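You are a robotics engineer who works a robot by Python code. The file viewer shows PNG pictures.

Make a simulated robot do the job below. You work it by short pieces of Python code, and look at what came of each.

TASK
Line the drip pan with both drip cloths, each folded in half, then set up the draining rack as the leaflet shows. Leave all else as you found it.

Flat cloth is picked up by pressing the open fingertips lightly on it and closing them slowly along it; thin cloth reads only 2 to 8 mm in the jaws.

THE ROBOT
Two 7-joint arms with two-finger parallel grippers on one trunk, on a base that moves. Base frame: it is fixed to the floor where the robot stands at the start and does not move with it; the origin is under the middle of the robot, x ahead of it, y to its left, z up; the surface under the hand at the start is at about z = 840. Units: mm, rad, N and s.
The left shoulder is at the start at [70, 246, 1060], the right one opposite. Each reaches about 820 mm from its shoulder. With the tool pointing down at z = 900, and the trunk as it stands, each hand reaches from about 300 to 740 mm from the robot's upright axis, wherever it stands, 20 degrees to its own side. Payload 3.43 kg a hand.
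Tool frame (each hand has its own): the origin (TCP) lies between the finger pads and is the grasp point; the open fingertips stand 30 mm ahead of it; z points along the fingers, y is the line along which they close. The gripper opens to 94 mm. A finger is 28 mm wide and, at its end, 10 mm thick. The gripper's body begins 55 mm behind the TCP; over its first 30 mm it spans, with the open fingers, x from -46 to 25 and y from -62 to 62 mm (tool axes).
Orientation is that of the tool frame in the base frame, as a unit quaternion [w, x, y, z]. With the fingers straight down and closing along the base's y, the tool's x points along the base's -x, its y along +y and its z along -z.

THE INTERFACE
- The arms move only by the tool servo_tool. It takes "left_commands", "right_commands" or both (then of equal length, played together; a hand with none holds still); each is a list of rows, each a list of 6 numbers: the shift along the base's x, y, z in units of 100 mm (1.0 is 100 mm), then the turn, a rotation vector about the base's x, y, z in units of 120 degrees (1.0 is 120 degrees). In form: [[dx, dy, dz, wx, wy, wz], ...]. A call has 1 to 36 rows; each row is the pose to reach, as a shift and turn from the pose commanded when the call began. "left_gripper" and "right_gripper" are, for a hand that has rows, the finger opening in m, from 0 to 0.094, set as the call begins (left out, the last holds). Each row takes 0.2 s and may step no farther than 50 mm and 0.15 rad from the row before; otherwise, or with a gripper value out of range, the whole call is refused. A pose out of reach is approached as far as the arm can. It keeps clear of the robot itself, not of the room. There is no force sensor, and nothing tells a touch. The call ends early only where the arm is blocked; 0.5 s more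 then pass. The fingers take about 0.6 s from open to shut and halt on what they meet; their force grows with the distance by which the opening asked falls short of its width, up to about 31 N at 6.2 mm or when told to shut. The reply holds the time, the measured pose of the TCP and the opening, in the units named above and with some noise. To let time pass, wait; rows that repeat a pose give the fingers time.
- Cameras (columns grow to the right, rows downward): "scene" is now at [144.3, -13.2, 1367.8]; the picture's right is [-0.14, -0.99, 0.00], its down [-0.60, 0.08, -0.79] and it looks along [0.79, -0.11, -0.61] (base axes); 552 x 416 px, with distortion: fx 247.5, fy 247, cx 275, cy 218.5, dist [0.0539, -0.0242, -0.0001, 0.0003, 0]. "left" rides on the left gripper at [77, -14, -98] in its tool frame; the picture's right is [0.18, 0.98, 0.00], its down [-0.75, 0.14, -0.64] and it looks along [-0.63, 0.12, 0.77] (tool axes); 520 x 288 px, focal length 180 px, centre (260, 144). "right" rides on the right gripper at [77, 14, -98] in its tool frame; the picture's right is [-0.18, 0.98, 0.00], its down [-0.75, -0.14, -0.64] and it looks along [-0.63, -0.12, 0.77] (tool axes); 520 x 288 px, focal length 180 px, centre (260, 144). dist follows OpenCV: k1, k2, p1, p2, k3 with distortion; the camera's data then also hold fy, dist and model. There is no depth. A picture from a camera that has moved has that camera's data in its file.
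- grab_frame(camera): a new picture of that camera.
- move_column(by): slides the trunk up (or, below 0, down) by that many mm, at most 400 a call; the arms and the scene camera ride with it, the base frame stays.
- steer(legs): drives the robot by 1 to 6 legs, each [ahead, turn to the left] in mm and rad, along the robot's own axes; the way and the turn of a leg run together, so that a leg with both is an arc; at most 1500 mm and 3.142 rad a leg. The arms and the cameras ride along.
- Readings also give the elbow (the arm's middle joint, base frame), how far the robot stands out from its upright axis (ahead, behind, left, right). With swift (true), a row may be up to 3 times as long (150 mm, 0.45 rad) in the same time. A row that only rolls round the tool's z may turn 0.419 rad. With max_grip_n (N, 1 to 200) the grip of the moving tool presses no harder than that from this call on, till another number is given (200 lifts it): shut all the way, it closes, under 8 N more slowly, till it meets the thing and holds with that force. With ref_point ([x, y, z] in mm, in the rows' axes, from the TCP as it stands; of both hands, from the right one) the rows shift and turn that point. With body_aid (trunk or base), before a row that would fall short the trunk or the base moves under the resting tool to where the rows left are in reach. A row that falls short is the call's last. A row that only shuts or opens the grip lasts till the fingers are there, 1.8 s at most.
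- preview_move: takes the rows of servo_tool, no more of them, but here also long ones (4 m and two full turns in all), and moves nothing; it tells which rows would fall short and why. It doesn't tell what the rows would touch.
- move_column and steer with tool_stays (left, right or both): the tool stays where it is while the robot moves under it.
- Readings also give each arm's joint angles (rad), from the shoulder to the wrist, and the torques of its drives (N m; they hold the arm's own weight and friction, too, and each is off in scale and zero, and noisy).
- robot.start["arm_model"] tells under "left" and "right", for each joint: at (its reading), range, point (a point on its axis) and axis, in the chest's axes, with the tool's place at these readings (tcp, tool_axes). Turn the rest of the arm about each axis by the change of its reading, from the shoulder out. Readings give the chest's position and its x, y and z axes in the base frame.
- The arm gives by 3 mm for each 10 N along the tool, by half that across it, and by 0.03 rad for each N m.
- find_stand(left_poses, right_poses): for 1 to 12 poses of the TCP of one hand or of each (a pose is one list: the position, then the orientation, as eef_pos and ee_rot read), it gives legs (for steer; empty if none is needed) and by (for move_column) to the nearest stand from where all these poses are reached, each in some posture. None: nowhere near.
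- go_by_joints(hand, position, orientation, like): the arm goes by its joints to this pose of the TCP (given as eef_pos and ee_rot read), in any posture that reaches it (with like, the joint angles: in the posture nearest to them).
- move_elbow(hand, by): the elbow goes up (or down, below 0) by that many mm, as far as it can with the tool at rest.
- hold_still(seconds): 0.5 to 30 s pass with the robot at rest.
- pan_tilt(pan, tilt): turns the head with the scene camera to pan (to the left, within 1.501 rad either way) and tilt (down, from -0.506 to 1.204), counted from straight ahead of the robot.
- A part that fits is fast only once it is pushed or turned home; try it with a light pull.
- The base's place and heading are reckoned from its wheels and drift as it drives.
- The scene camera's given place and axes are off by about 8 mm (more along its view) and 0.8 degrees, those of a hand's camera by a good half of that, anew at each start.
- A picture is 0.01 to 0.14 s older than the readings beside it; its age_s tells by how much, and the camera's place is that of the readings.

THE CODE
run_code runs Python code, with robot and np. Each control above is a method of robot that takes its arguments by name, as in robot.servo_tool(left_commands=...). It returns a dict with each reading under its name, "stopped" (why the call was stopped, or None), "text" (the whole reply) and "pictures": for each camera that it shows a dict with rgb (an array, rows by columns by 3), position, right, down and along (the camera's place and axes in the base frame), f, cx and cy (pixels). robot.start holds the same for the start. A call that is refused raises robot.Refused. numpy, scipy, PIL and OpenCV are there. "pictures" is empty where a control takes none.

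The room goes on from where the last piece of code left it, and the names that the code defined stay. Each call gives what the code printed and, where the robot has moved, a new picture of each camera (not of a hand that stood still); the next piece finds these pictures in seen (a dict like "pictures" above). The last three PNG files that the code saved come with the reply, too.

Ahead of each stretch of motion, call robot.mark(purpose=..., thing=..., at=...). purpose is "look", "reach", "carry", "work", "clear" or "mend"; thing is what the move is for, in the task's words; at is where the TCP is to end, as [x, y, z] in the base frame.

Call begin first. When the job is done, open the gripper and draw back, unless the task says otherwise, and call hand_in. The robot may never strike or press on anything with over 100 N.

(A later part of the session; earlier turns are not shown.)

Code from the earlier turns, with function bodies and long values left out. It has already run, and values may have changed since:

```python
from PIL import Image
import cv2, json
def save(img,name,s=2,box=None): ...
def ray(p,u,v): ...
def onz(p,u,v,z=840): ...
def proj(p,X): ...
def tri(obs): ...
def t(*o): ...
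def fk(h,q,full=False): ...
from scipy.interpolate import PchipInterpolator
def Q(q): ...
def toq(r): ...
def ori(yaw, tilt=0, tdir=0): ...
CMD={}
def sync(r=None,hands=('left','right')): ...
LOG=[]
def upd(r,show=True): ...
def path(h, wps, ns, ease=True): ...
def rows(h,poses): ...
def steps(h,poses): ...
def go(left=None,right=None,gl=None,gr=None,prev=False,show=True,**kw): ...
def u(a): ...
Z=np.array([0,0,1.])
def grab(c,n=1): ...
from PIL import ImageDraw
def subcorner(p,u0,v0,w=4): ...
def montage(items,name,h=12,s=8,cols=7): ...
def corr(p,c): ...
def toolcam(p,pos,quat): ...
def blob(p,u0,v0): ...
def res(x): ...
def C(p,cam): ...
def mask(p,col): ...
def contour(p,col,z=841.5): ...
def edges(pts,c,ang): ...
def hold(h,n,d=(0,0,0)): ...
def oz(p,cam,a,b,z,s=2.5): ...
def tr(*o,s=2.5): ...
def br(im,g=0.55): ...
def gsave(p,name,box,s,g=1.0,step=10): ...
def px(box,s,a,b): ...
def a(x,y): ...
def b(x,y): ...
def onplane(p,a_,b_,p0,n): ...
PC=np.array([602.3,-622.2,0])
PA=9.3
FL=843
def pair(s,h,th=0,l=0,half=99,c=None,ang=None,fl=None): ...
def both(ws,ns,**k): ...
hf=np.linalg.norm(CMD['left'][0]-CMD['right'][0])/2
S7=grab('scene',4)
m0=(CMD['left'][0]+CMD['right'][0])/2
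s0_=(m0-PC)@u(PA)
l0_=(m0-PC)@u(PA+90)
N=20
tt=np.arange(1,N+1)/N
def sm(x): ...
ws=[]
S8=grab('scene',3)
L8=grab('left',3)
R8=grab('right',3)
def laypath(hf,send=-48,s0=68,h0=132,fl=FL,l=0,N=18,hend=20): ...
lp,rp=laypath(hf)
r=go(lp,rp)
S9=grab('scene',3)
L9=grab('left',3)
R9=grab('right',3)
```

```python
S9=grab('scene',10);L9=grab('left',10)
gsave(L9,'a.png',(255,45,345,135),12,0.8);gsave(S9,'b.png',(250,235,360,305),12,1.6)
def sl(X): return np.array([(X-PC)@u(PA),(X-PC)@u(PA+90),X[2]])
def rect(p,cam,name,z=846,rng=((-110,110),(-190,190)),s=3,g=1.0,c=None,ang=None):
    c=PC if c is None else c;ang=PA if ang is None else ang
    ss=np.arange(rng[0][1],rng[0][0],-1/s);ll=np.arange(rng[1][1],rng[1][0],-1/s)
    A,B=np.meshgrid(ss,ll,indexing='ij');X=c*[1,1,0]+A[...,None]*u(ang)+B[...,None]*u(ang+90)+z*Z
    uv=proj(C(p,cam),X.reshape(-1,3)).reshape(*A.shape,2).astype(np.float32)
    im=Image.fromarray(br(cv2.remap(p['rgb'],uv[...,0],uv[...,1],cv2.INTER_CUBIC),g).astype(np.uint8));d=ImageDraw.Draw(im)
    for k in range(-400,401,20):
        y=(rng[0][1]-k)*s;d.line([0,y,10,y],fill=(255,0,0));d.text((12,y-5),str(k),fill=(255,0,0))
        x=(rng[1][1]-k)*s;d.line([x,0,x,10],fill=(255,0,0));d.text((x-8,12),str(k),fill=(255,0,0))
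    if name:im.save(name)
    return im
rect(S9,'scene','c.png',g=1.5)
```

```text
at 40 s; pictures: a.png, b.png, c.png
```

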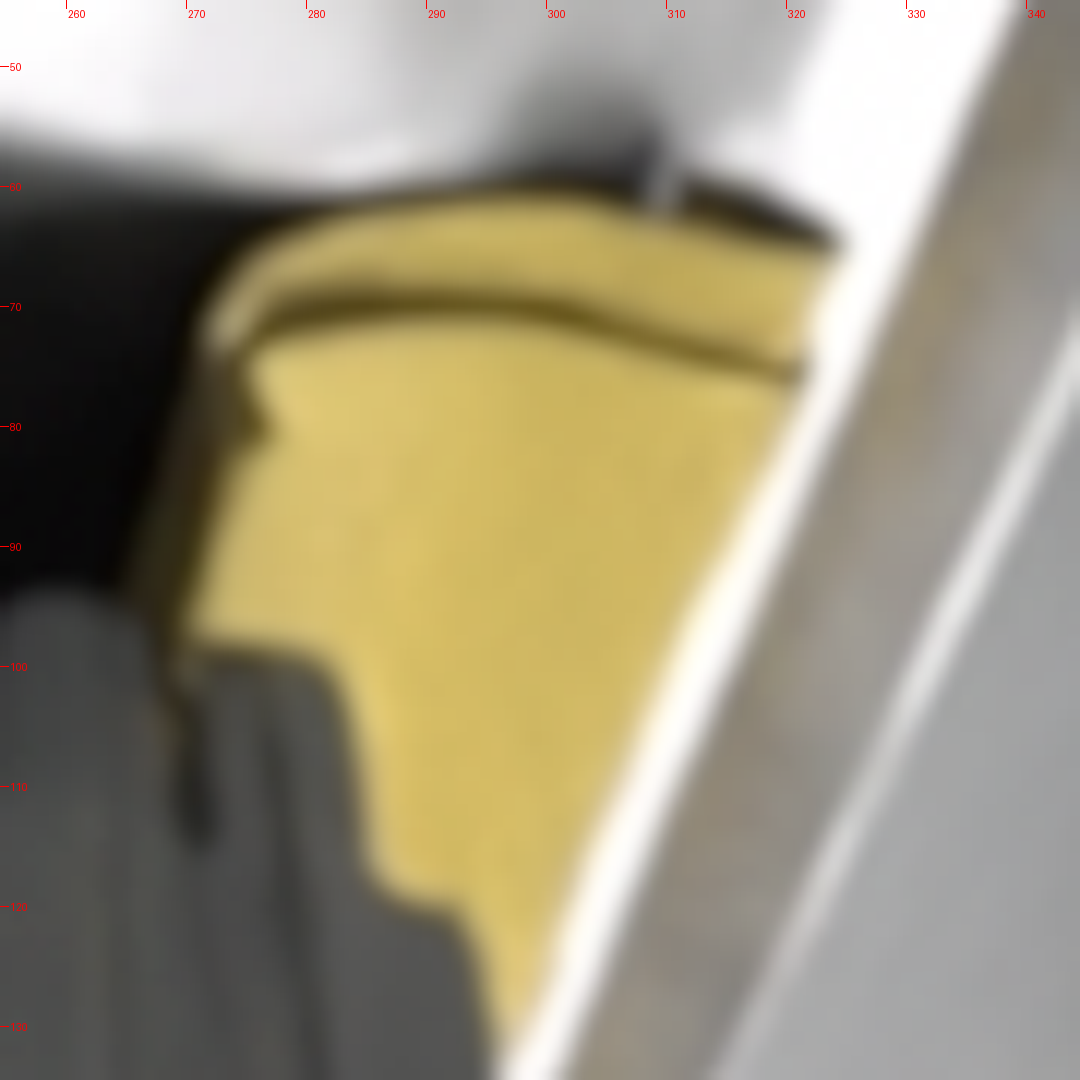

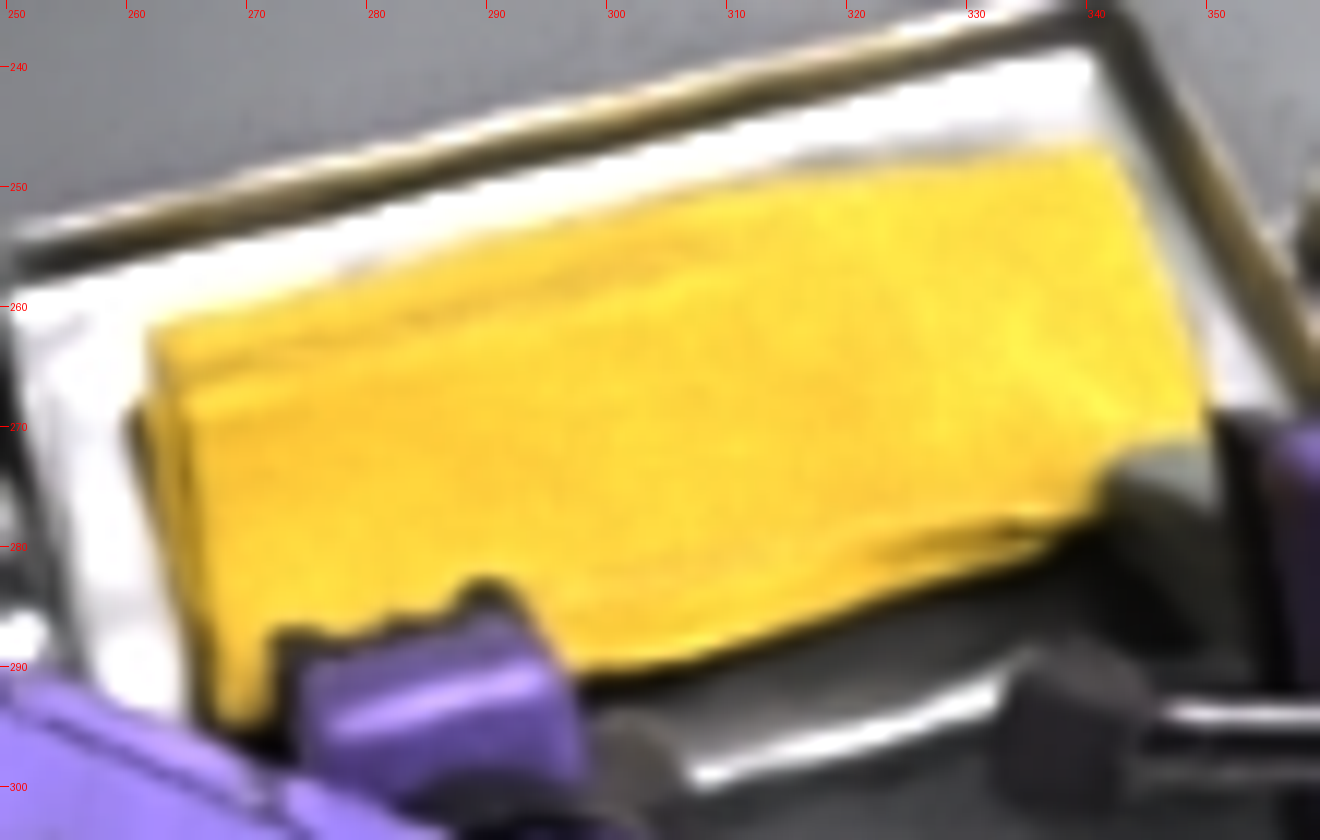

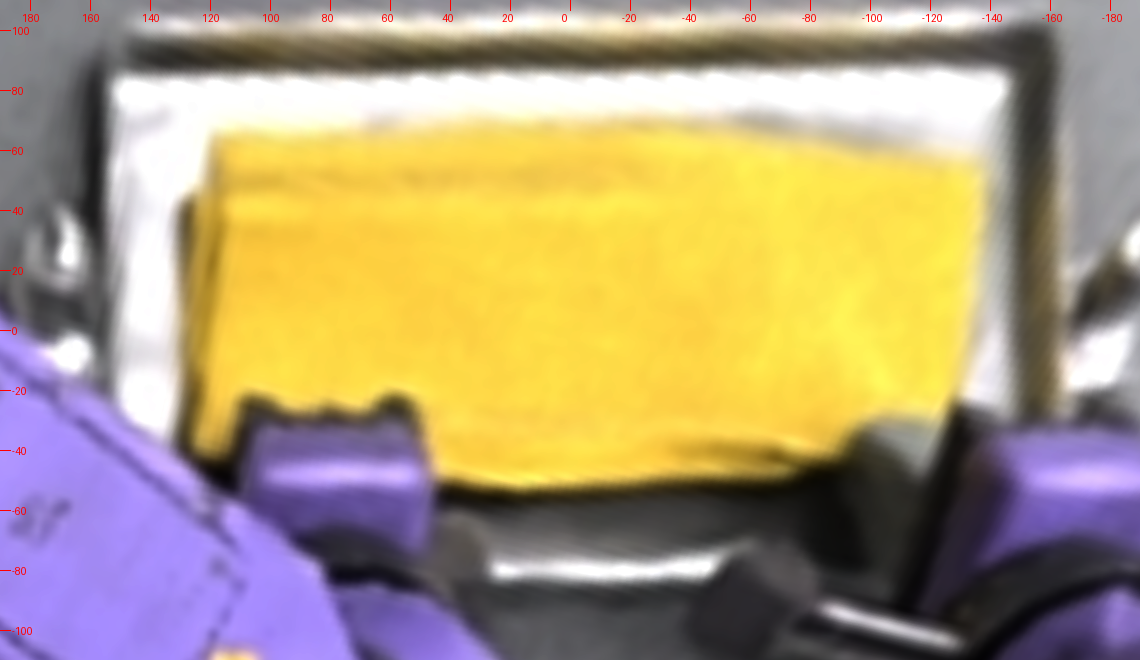

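```python
cL=C(L9,'left');cS=C(S9,'scene')
for q in[(325,65),(321,76),(310,62),(300,61),(285,62),(310,58),(300,71),(318,83),(310,97)]:
    print(q,[sl(onz(cL,*q,z)) for z in(844,850)])
print(tri([(cL,321,76.5),(cS,262,261.5)]));print(tri([(cL,324.5,65.5),(cS,261,268.5)]));print(tri([(cL,324.5,65.5),(cS,262,261.5)]))
rect(L9,'left','a.png',g=0.9,rng=((-110,110),(0,190)),s=5)
R9=grab('right',6);rect(R9,'right','b.png',g=1.2,rng=((-110,110),(-190,0)),s=5)
```

```text
(325, 65) [array([ 74.6, 117.9, 844. ]), array([ 61.1, 121.1, 850. ])]
(321, 76) [array([ 76., 104., 844.]), array([ 62.4, 108.1, 850. ])]
(310, 62) [array([ 35.5, 124.2, 844. ]), array([ 24.3, 127. , 850. ])]
(300, 61) [array([ 15. , 126.6, 844. ]), array([  5.1, 129.3, 850. ])]
(285, 62) [array([ -9.6, 127.3, 844. ]), array([-18.1, 130. , 850. ])]
(310, 58) [array([ 32.5, 128.4, 844. ]), array([ 21.5, 131. , 850. ])]
(300, 71) [array([ 21.2, 116. , 844. ]), array([ 10.8, 119.3, 850. ])]
(318, 83) [array([ 75.6,  94.7, 844. ]), array([ 62. ,  99.3, 850. ])]
(310, 97) [array([ 68.5,  76. , 844. ]), array([ 55.4,  81.7, 850. ])]
(array([ 643.6, -500.1,  852.6]), [array([ 3. , -4.3]), array([1.8, 0.2])])
(array([ 616.3, -491. ,  861.4]), [array([ 0.3, -0.4]), array([0.2, 0. ])])
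(array([ 648.2, -494.3,  847.4]), [array([-0.2,  0.4]), array([-0.1, -0. ])])
at 40 s; pictures: a.png, b.png
```

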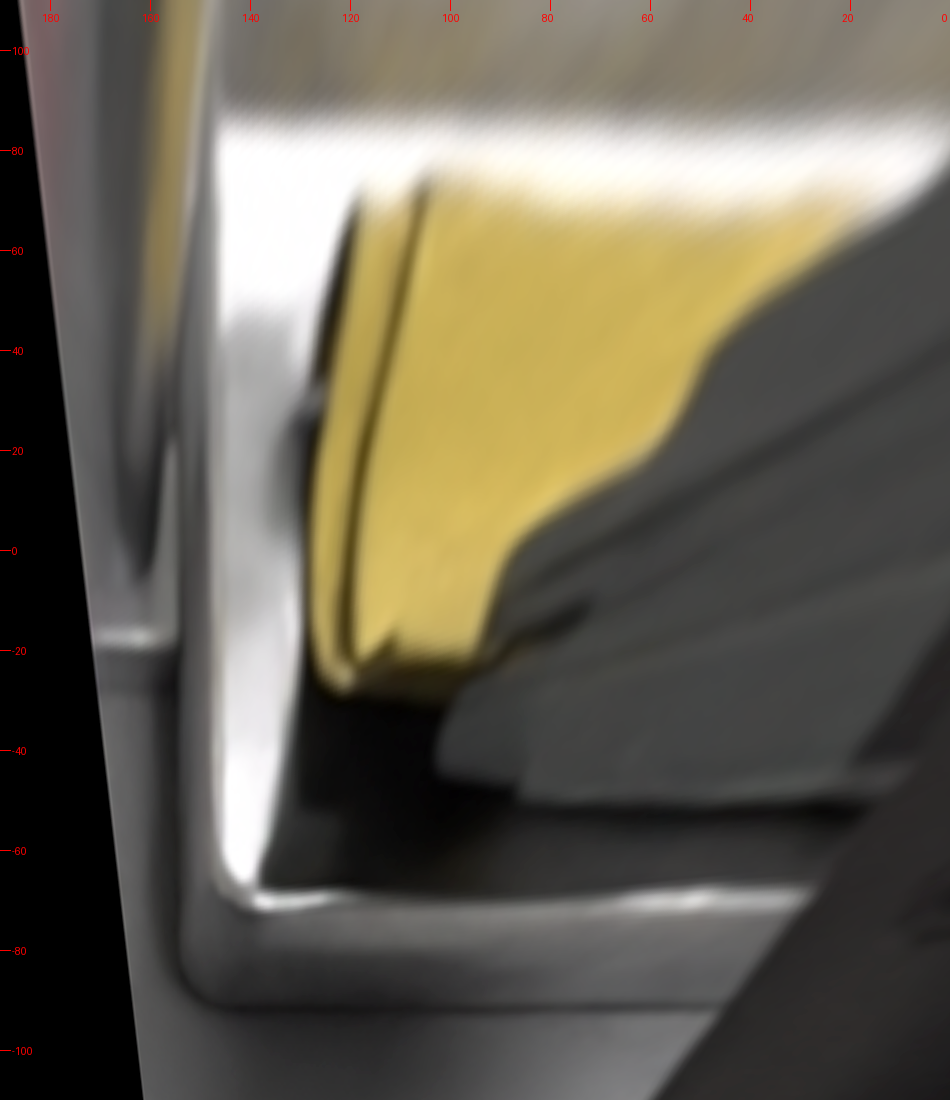

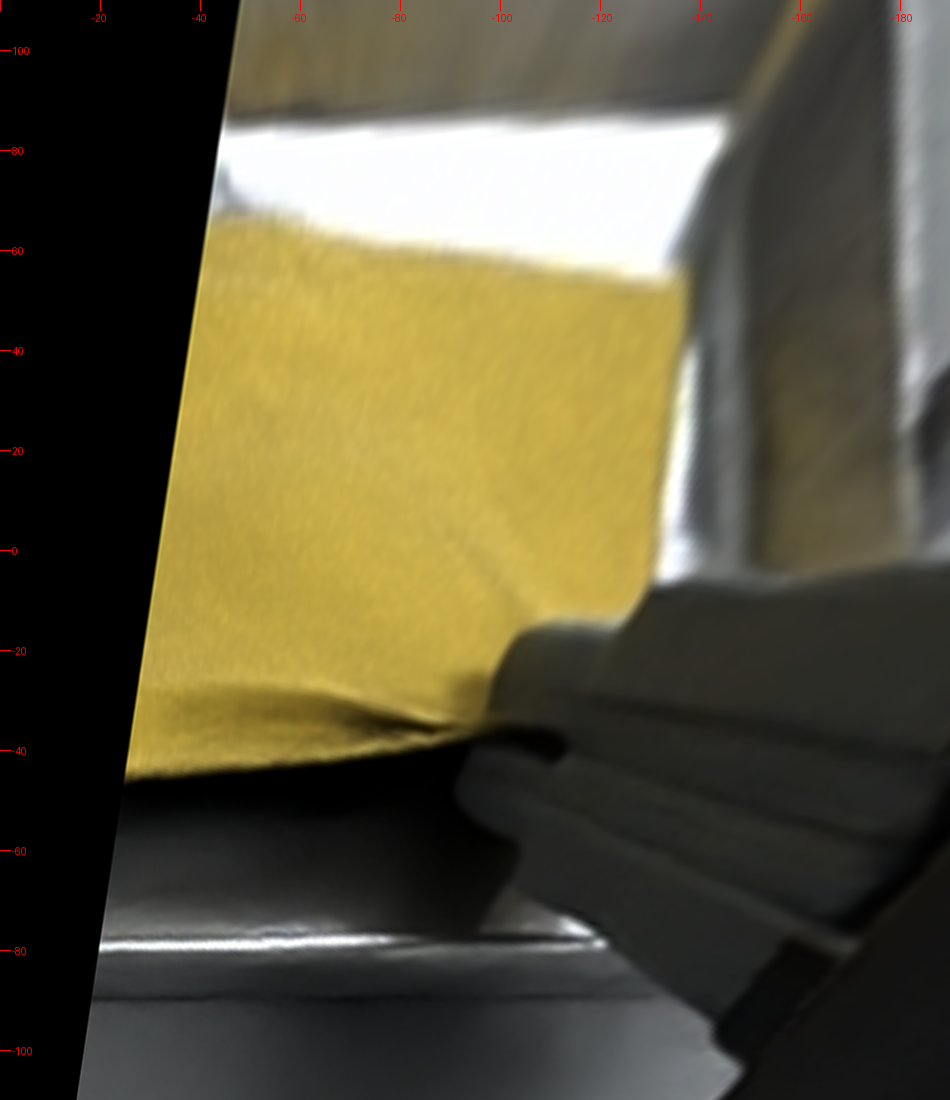

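```python
c8=C(S8,'scene')
pk=np.array([onz(c8,*subcorner(S8,a_,b_),841.5) for a_,b_ in[(117,268),(206,251),(213,335),(97,366)]]);print(pk,pk.mean(0))
print([round(np.degrees(np.arctan2(*(pk[(i+1)%4]-pk[i])[[1,0]])),1) for i in range(4)])
pc=pk.mean(0)*[1,1,0]
ws=[pair(-48,21,45,half=hf),pair(-49,22,45,half=hf),pair(-54,27,43,half=hf),pair(-61,35,39,half=hf),pair(-66,48,32,half=hf),pair(-66,65,24,half=hf)]
robot.mark(purpose='clear',thing='yellow drip cloth',at=[float(x) for x in ws[-1][0][0]])
r=go([w[0] for w in ws],[w[1] for w in ws],gl=15,gr=15)
print(np.round(r['left_joint torques'],1))
```

```text
[[ 674.6  -65.4  841.5]
 [ 709.7 -319.6  841.5]
 [ 452.4 -358.8  841.5]
 [ 411.7 -104.1  841.5]] [ 562.1 -212.   841.5]
[np.float64(-82.1), np.float64(-171.3), np.float64(99.1), np.float64(8.4)]
t 41.1 stopped None base [119.0, -499.3, 0.163] chest [116.0, -499.2, 1200.1]
  left [507.1, -538.6, 902.7] [0.217, 0.609, 0.719, 0.254] gap 15.2 q [1.639, -0.131, 1.101, 1.857, -1.73, -1.731, 1.15] elb [438.7, -260.9, 1205.2]
  right [542.4, -732.4, 894.8] [0.23, 0.606, 0.713, 0.269] gap 14.6 q [2.183, 1.791, 0.283, 2.51, -0.073, 1.084, -0.644] elb [242.1, -1014.0, 1145.9]
[10.9  0.8 11.3 -0.1 -0.3 -0.4  0. ]
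at 41 s; pictures: scene, right, left
```

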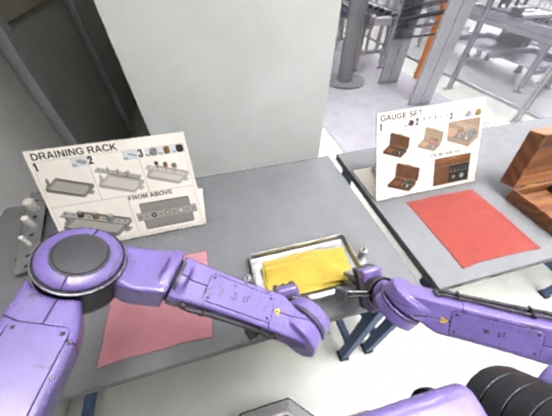

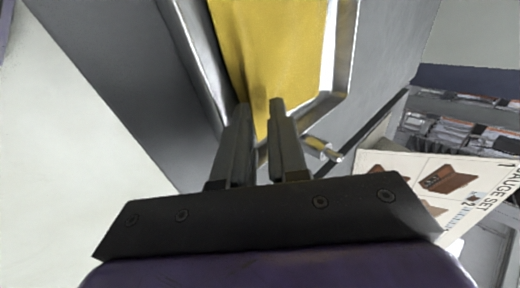

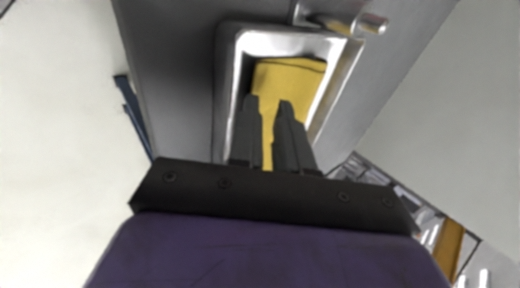

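```python
print(r['text'][:1500]);print(r.keys())
sync(r)
for p,cam in((S7,'scene'),(S8,'scene')):
    cp=C(p,cam);ct=contour(cp,'p');print(ct.mean(0))
m=mask(S8,'p');m[:,230:]=0;m[:240]=0
cs,_=cv2.findContours(m,cv2.RETR_EXTERNAL,cv2.CHAIN_APPROX_NONE);c=max(cs,key=cv2.contourArea)[:,0]
pts=np.array([onz(c8,a_,b_,841.5) for a_,b_ in c]);pc=np.array([560.3,-212.7,0]);edges(pts,pc,8.9)
```

```text
time: 41.1
left_eef_pos: [507.1, -538.6, 902.7]
left_ee_rot: [0.217, 0.609, 0.719, 0.254]
left_finger_gap: 15.2
left_joint angles: [1.639, -0.131, 1.101, 1.857, -1.73, -1.731, 1.15]
left_joint torques: [10.92, 0.8, 11.34, -0.1, -0.26, -0.37, 0.0]
left_elbow: [438.7, -260.9, 1205.2]
right_eef_pos: [542.4, -732.4, 894.8]
right_ee_rot: [0.23, 0.606, 0.713, 0.269]
right_finger_gap: 14.6
right_joint angles: [2.183, 1.791, 0.283, 2.51, -0.073, 1.084, -0.644]
right_joint torques: [4.83, -5.2, 4.2, 5.57, -0.39, -0.27, 0.07]
right_elbow: [242.1, -1014.0, 1145.9]
right hand out of reach, approached as far as the arm can: row 4 (row 4: joint 4 at its end (1 is at the shoulder); short by 7.0 mm and 0.035 rad)
left joints allow a turn about the tool's z of: [4.189, -1.92]
right joints allow a turn about the tool's z of: [4.363, -2.443]
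trunk travel left (down, up): [-780.0, 60.0]
robot x, y, heading: [119.0, -499.3, 0.163]
stands out: [420.0, 272.0, 309.0, 605.0]
chest position: [116.0, -499.2, 1200.1]
chest axes: [[0.9874, 0.158, 0.0], [-0.158, 0.9874, 0.0001], [0.0, -0.0001, 1.0]]
head pan, tilt: [-0.248, 0.848]
dict_keys(['stopped', 'text', 'time', 'left_eef_pos', 'left_ee_rot', 'left_finger_gap', 'left_joint angles', 'left_joint torques', 'left_elbow', 'right_eef_pos', 'right_ee_rot', 'right_finger_gap', 'right_joint angles', 'right_joint torques', 'right_elbow', 'right hand out of reach, approached as far as the arm can', "left joints allow a turn about the tool's z of", "right joints allow a turn about the tool's z of", 'trunk travel left (down, up)', 'robot x, y, heading', 'stands out', 'chest position', 'chest axes', 'head pan, tilt', 'pictures'])
[ 523.6 -206.   841.5]
[ 547.7 -209.3  841.5]
far 131.3 [129.1 131.4 133.8 131.8 129.6]
near -124.7 [-126.3 -124.1 -124.8 -123.4 -125.4]
left 126.7 [127.7 127.4 127.  125.1 125.8]
right -129.6 [-127.9 -129.1 -131.7 -131.1 -128.5]
at 41 s; pictures: none, as the robot has not moved
```

```python
_go=go
def go(left=None,right=None,**k):
    r=_go(left,right,**k)
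    if not k.get('prev'):
        bad=[x for x in r if 'reach' in x or 'block' in x]
        if bad: print('!!',[(x,r[x]) for x in bad]);sync(r)
    return r
pc=np.array([562.7,-213.3,0]);pa=9.0
def pp(h,**k): return pair(0,h,c=pc,ang=pa,fl=841.5,half=100,**k)
lp,rp=both([pair(-48,85,22,half=100),pair(-20,122,6,l=80,half=100),pair(15,118,0,l=310,half=100),pp(55)],[4,4,7,6]);go(lp,rp,prev=True)
```

```text
left max step [37.986, 0.074]
right max step [37.993, 0.085]
right hand would fall short: row 1 (row 1: joint 4 at its end (1 is at the shoulder); short by 10.0 mm and 0.035 rad; another posture of the arm reaches the last pose; with body_aid the robot looks for a place from which the rows are in reach)
at 41 s; pictures: scene
```

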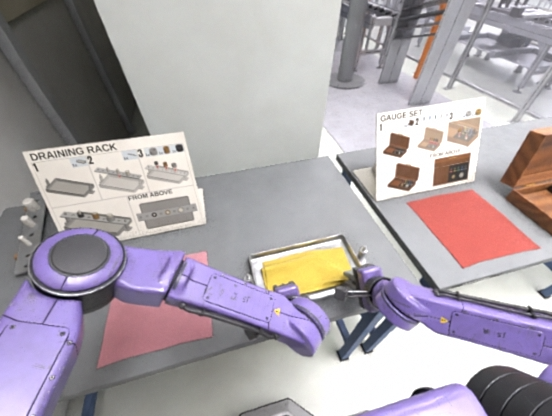

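```python
lp,rp=both([pair(-32,62,26,half=100),pair(-5,120,6,l=60,half=100),pair(22,118,0,l=310,half=100),pp(70)],[3,5,7,5]);q=go(lp,rp,prev=True)
if 'every row' in q['text']:
    robot.mark(purpose='reach',thing='pink drip cloth',at=[float(x) for x in lp[-1][0]])
    r=go(lp,rp)
    S10=grab('scene',6);L10=grab('left',3);R10=grab('right',3);rect(S10,'scene','a.png',g=1.5)
```

```text
left max step [42.841, 0.076]
right max step [42.848, 0.09]
every row is in reach
t 45.7 stopped None base [119.0, -499.3, 0.163] chest [116.2, -498.8, 1198.5]
  left [548.7, -113.1, 942.0] [-0.002, 0.649, 0.76, -0.001] gap 15.2 q [1.529, 1.152, 1.431, 1.831, -1.121, -1.686, -0.375] elb [248.8, 27.3, 1188.1]
  right [579.4, -312.8, 941.9] [-0.001, 0.647, 0.762, 0.001] gap 14.6 q [1.768, -0.155, 1.103, 1.178, 1.56, 1.421, -0.768] elb [487.7, -616.3, 1237.9]
at 46 s; pictures: scene, right, left, a.png
```

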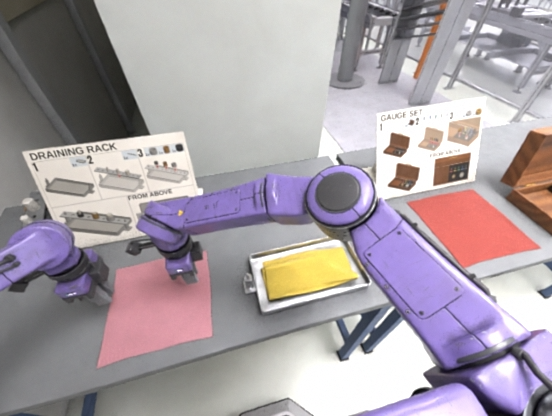

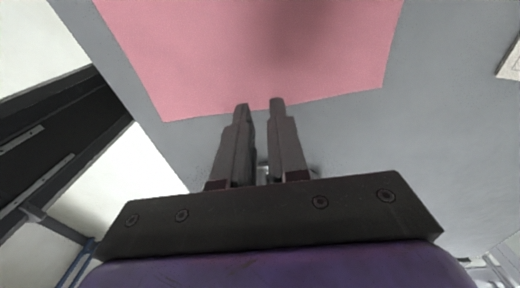

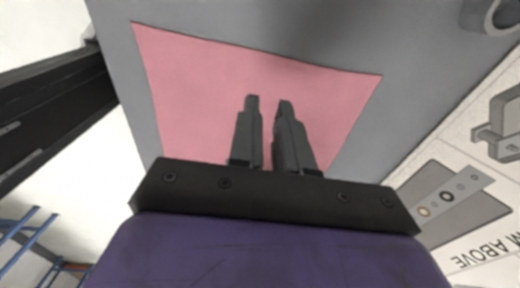

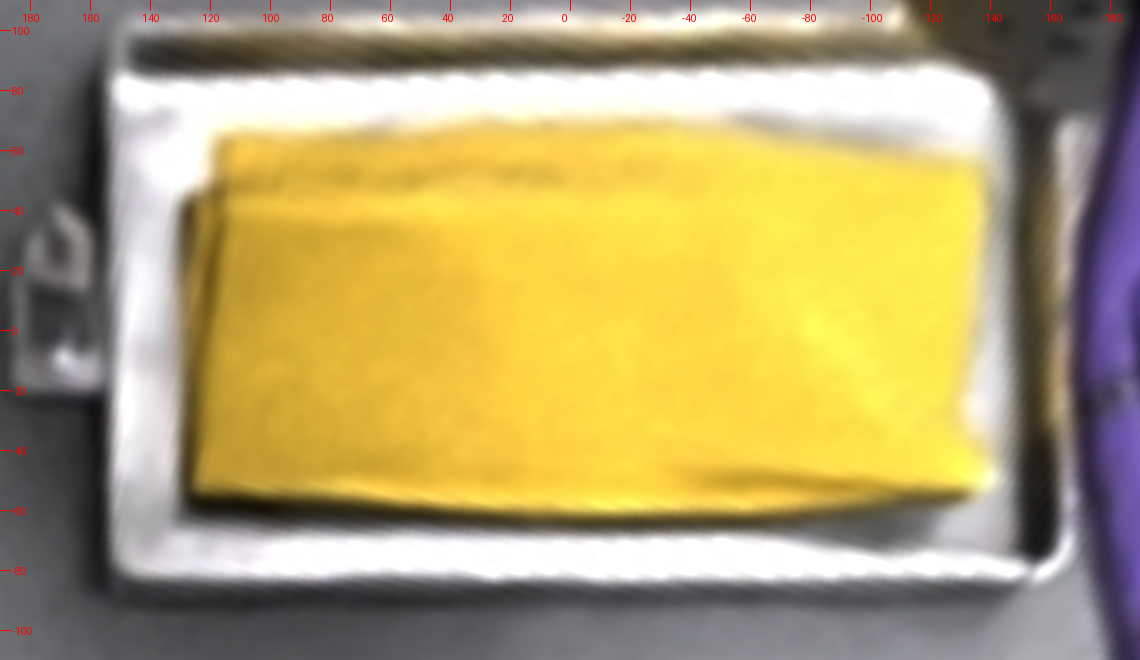

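```python
def grabf(c,n):
    ps=[robot.grab_frame(camera=c)['pictures'][c] for i in range(n)]
    p=dict(ps[-1]);p['rgb']=np.mean([q['rgb'].astype(float) for q in ps],0);p['position']=np.mean([q['position'] for q in ps],0);return p
Sf=grabf('scene',16)
g=Sf['rgb'][240:308,252:366,1].astype(np.float32);g=cv2.resize(g,None,fx=12,fy=12,interpolation=cv2.INTER_LANCZOS4)
d=g-cv2.GaussianBlur(g,(0,0),50);Image.fromarray(np.clip(128+d*6,0,255).astype(np.uint8)).save('a.png')
gsave(Sf,'b.png',(252,240,366,308),12,1.3)
for p,cam,qs in((L10,'left',[(131,22),(383,76)]),(R10,'right',[(163,122),(382,87)])):
    for q in qs:
        X=onz(C(p,cam),*subcorner(p,*q),841.5);print(X,round((X-pc)@u(pa),1),round((X-pc)@u(pa+90),1))
```

```text
[ 412.7 -104.6  841.5] -131.1 130.8
[669.3 -64.8 841.5] 128.5 130.0
[ 451.3 -359.9  841.5] -133.0 -127.3
[ 709.8 -321.9  841.5] 128.3 -130.3
at 46 s; pictures: a.png, b.png
```

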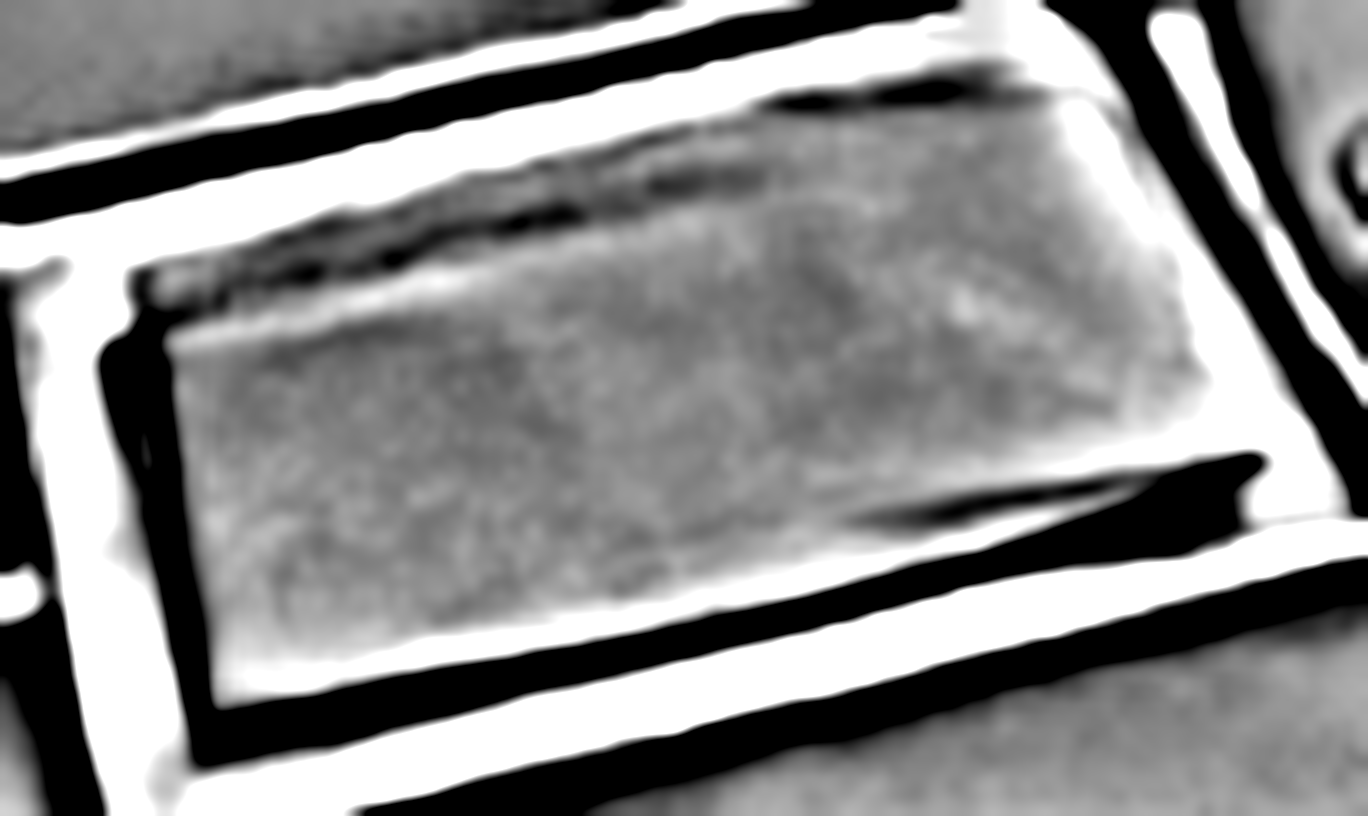

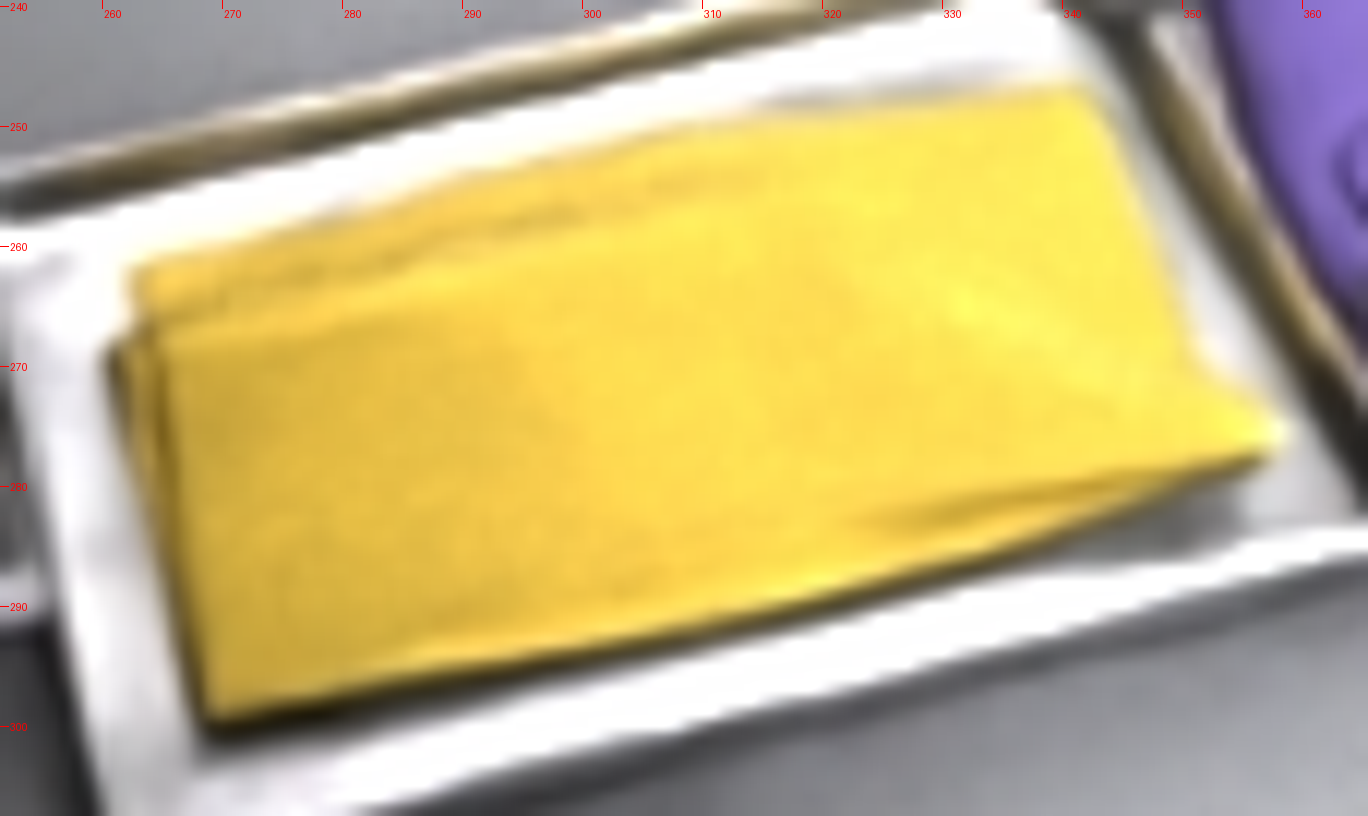

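```python
for i,x in enumerate(LOG):print(i,x['time'],list(x['pictures'].keys()))
La=[x for x in LOG if abs(x['time']-41.1)<0.05][0]['pictures']['left'];print(La['position'],L9['position'],La['age_s'])
gsave(La,'a.png',(240,40,345,135),12,0.8)
print(sl(La['position']),sl(L9['position']))
```

```text
0 1.5 []
1 5.0 []
2 6.5 []
3 8.2 []
4 10.4 []
5 11.9 []
6 14.7 []
7 26.1 []
8 27.1 []
9 29.9 []
10 34.5 []
11 39.9 []
12 41.1 []
13 45.7 []
Traceback (most recent call last):
  File "code27", line 3, in <module>
    La=[x for x in LOG if abs(x['time']-41.1)<0.05][0]['pictures']['left'];print(La['position'],L9['position'],La['age_s'])
       ~~~~~~~~~~~~~~~~~~~~~~~~~~~~~~~~~~~~~~~~~~~~~~~~~~~~~~~~~~~^^^^^^^^
KeyError: 'left'
at 46 s; pictures: none, as the robot has not moved
```

```python
import os
print(sorted(os.listdir('.')))
```

```text
['.link', '.mark', '.new', '.shown', 'a.png', 'b.png', 'c.png', 'now.json', 'pics', 'printed.txt']
at 46 s; pictures: none, as the robot has not moved
```

```python
fs=sorted(os.listdir('pics'));print(len(fs),fs[-60:])
```

```text
362 ['141_scene.json', '141_scene.png', '142_scene.json', '142_scene.png', '143_scene.json', '143_scene.png', '144_scene.json', '144_scene.png', '145_scene.json', '145_scene.png', '146_left.json', '146_left.png', '147_left.json', '147_left.png', '148_left.json', '148_left.png', '149_right.json', '149_right.png', '150_right.json', '150_right.png', '151_right.json', '151_right.png', '152_left.json', '152_left.png', '152_right.json', '152_right.png', '152_scene.json', '152_scene.png', '153_scene.json', '153_scene.png', '154_scene.json', '154_scene.png', '155_scene.json', '155_scene.png', '156_scene.json', '156_scene.png', '157_scene.json', '157_scene.png', '158_scene.json', '158_scene.png', '159_scene.json', '159_scene.png',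 '160_scene.json', '160_scene.png', '161_scene.json', '161_scene.png', '162_scene.json', '162_scene.png', '163_scene.json', '163_scene.png', '164_scene.json', '164_scene.png', '165_scene.json', '165_scene.png', '166_scene.json', '166_scene.png', '167_scene.json', '167_scene.png', '168_scene.json', '168_scene.png']
at 46 s; pictures: none, as the robot has not moved
```

```python
for f in fs:
    if f.endswith('left.json') and 115<int(f.split('_')[0])<147:
        j=json.load(open('pics/'+f));print(f,j.get('position'))
```

```text
118_left.json [427.7, -473.9, 944.4]
119_left.json [427.7, -473.9, 944.4]
120_left.json [427.7, -473.9, 944.4]
121_left.json [427.7, -473.9, 944.4]
122_left.json [427.7, -473.9, 944.4]
123_left.json [427.7, -473.9, 944.4]
124_left.json [427.7, -473.9, 944.4]
125_left.json [427.7, -473.9, 944.4]
126_left.json [427.7, -473.9, 944.4]
127_left.json [427.7, -473.9, 944.4]
135_left.json [423.5, -475.1, 968.6]
137_left.json [423.5, -475.1, 968.6]
146_left.json [522.9, -39.6, 1037.8]
at 46 s; pictures: none, as the robot has not moved
```

```python
def load(n):
    j=json.load(open(f'pics/{n}.json'));p={k:(np.array(v) if isinstance(v,list) else v) for k,v in j.items()};p['rgb']=np.array(Image.open(f'pics/{n}.png').convert('RGB'));return p
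La=load('135_left');Lb=load('137_left');La['rgb']=((La['rgb'].astype(float)+Lb['rgb'])/2).astype(np.uint8)
gsave(La,'a.png',(240,40,345,135),12,0.9)
cA=C(La,'left');cL=C(L9,'left')
for q in[(324.5,65.5),(321,76.5)]:
    print(q,[(z,sl(onz(cL,*q,z))[:2],proj(cA,onz(cL,*q,z))[0]) for z in(845,850,855,860,865)])
Ra=load('135_right');gsave(Ra,'b.png',(190,0,360,170),7,1.0)
```

```text
(324.5, 65.5) [(845, array([ 71.6, 117.9]), array([330.3,  63.1])), (850, array([ 60.4, 120.6]), array([329.6,  62.7])), (855, array([ 49.2, 123.3]), array([328.8,  62.2])), (860, array([ 38., 126.]), array([327.9,  61.7])), (865, array([ 26.8, 128.7]), array([326.9,  61.2]))]
(321, 76.5) [(845, array([ 74.3, 104. ]), array([326.9,  73.8])), (850, array([ 63. , 107.4]), array([326.2,  73.4])), (855, array([ 51.6, 110.8]), array([325.5,  72.9])), (860, array([ 40.3, 114.1]), array([324.6,  72.4])), (865, array([ 29. , 117.5]), array([323.7,  71.9]))]
at 46 s; pictures: a.png, b.png
```

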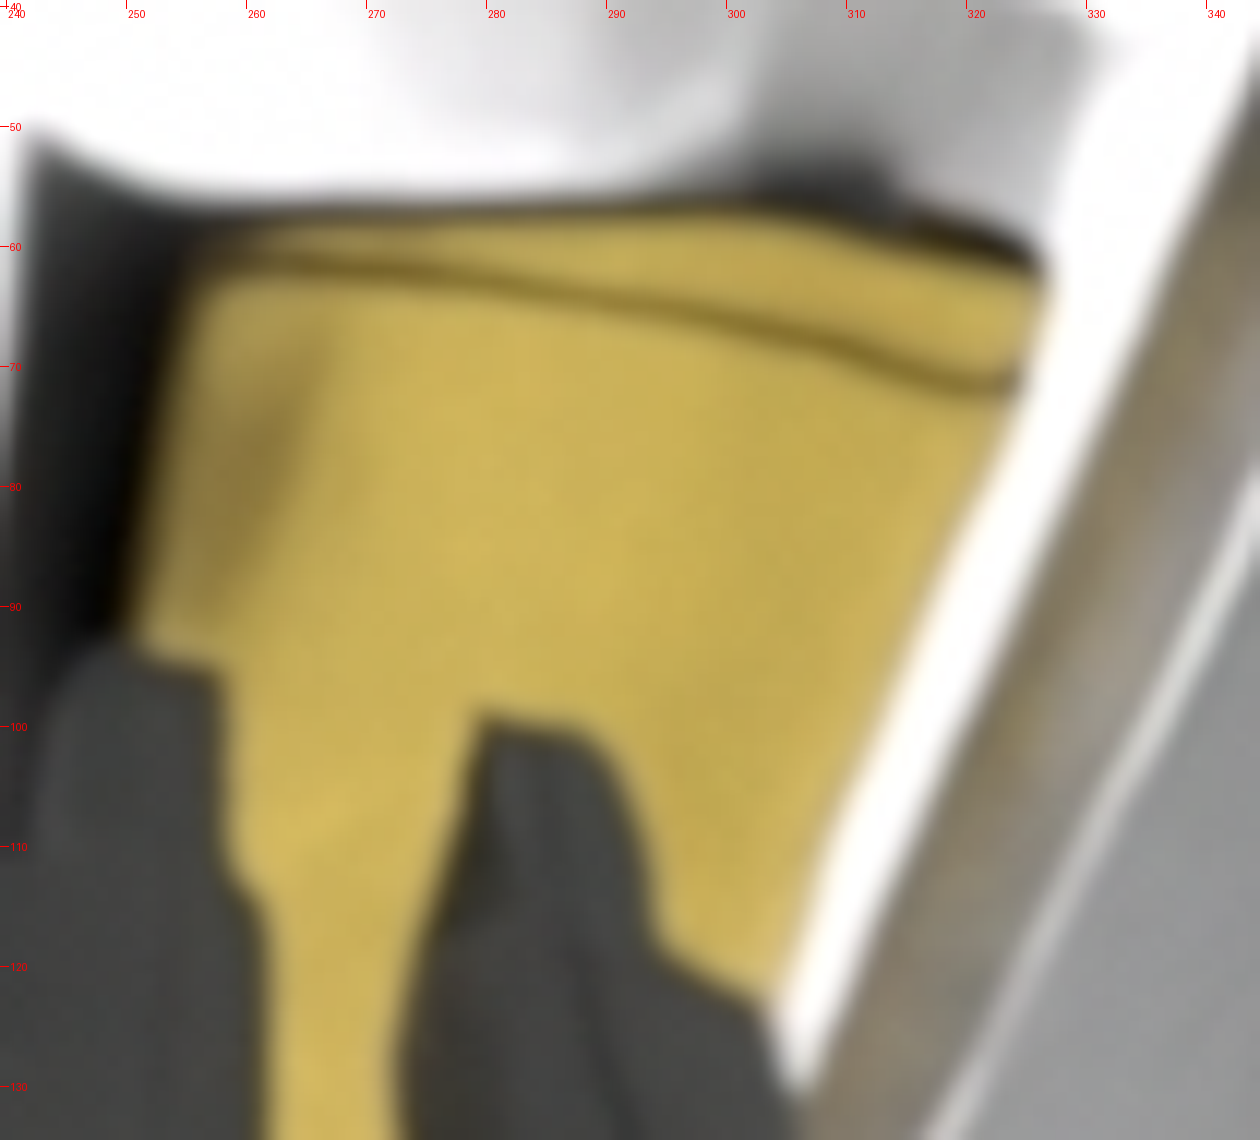

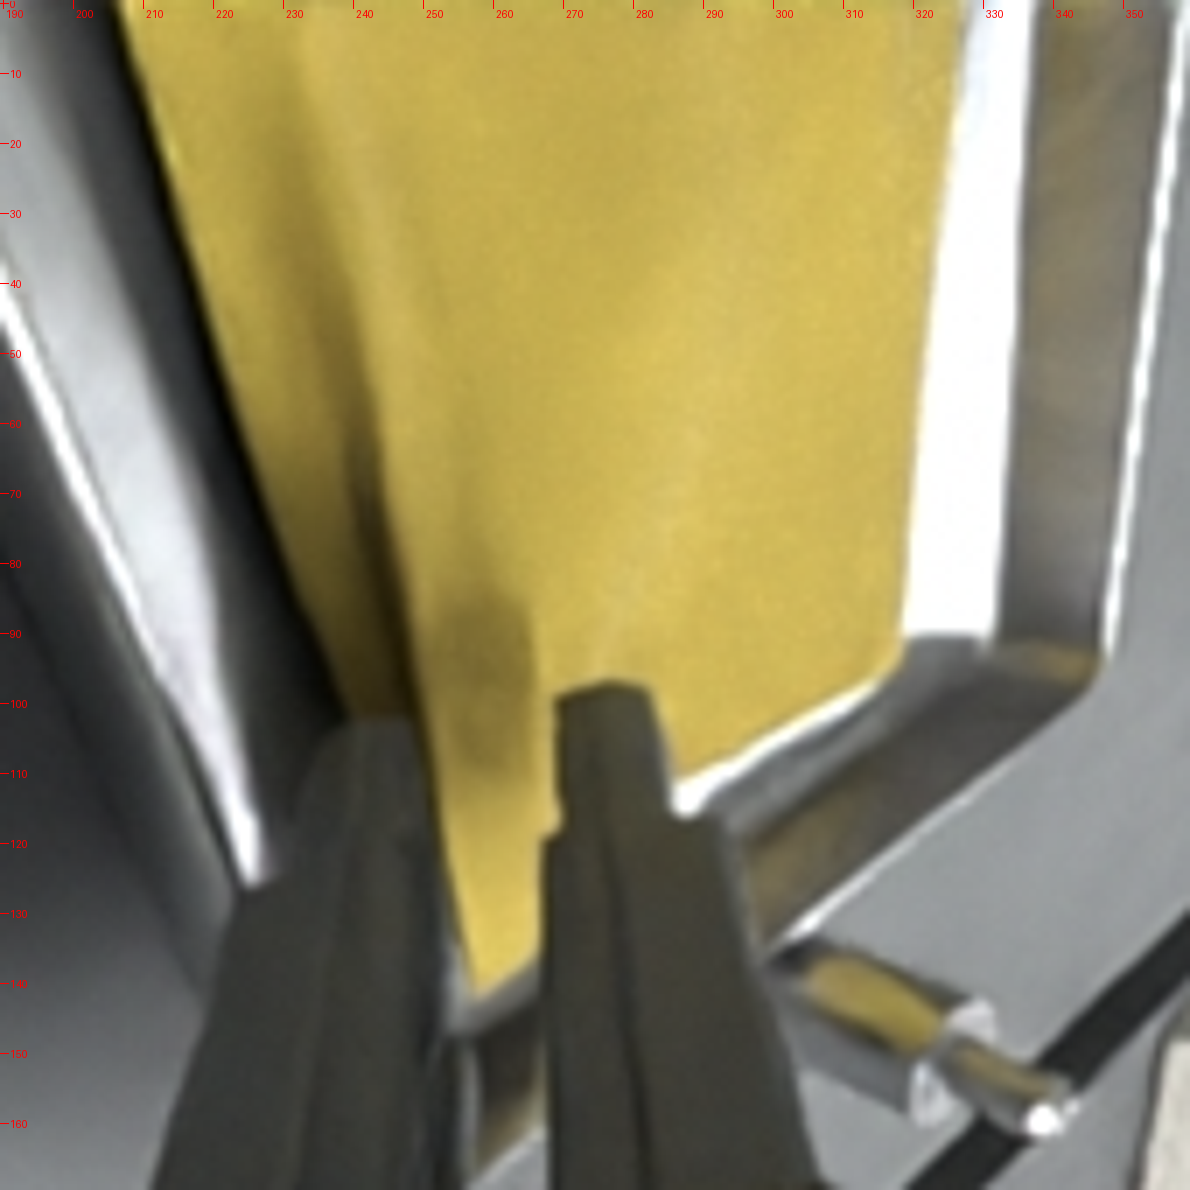

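```python
lp,rp=both([pair(15,108,0,l=315,half=100),pair(-30,108,0,l=70,half=97),pair(-52,50,0,l=0,half=95)],[4,7,6]);q=go(lp,rp,prev=True)
if 'every row' in q['text']:
    robot.mark(purpose='mend',thing='yellow drip cloth',at=[float(x) for x in lp[-1][0]])
    r=go(lp,rp,gl=30,gr=30)
    S11=grab('scene',4);L11=grab('left',6);R11=grab('right',6);gsave(L11,'a.png',(170,0,440,170),5);gsave(R11,'b.png',(170,0,440,170),5)
```

```text
left max step [42.257, 0.001]
right max step [41.271, 0.001]
every row is in reach
t 49.7 stopped None base [119.0, -499.3, 0.163] chest [116.1, -498.8, 1198.2]
  left [536.2, -535.8, 922.8] [-0.003, 0.649, 0.76, 0.0] gap 30.1 q [1.543, 0.014, 1.36, 1.522, -1.1, -1.625, 0.426] elb [435.9, -225.9, 1183.9]
  right [566.8, -725.3, 923.7] [-0.001, 0.647, 0.762, 0.001] gap 29.9 q [2.227, 1.143, 0.571, 2.14, 1.227, 1.304, -1.079] elb [385.5, -965.6, 1261.7]
at 50 s; pictures: scene, right, left, a.png, b.png
```

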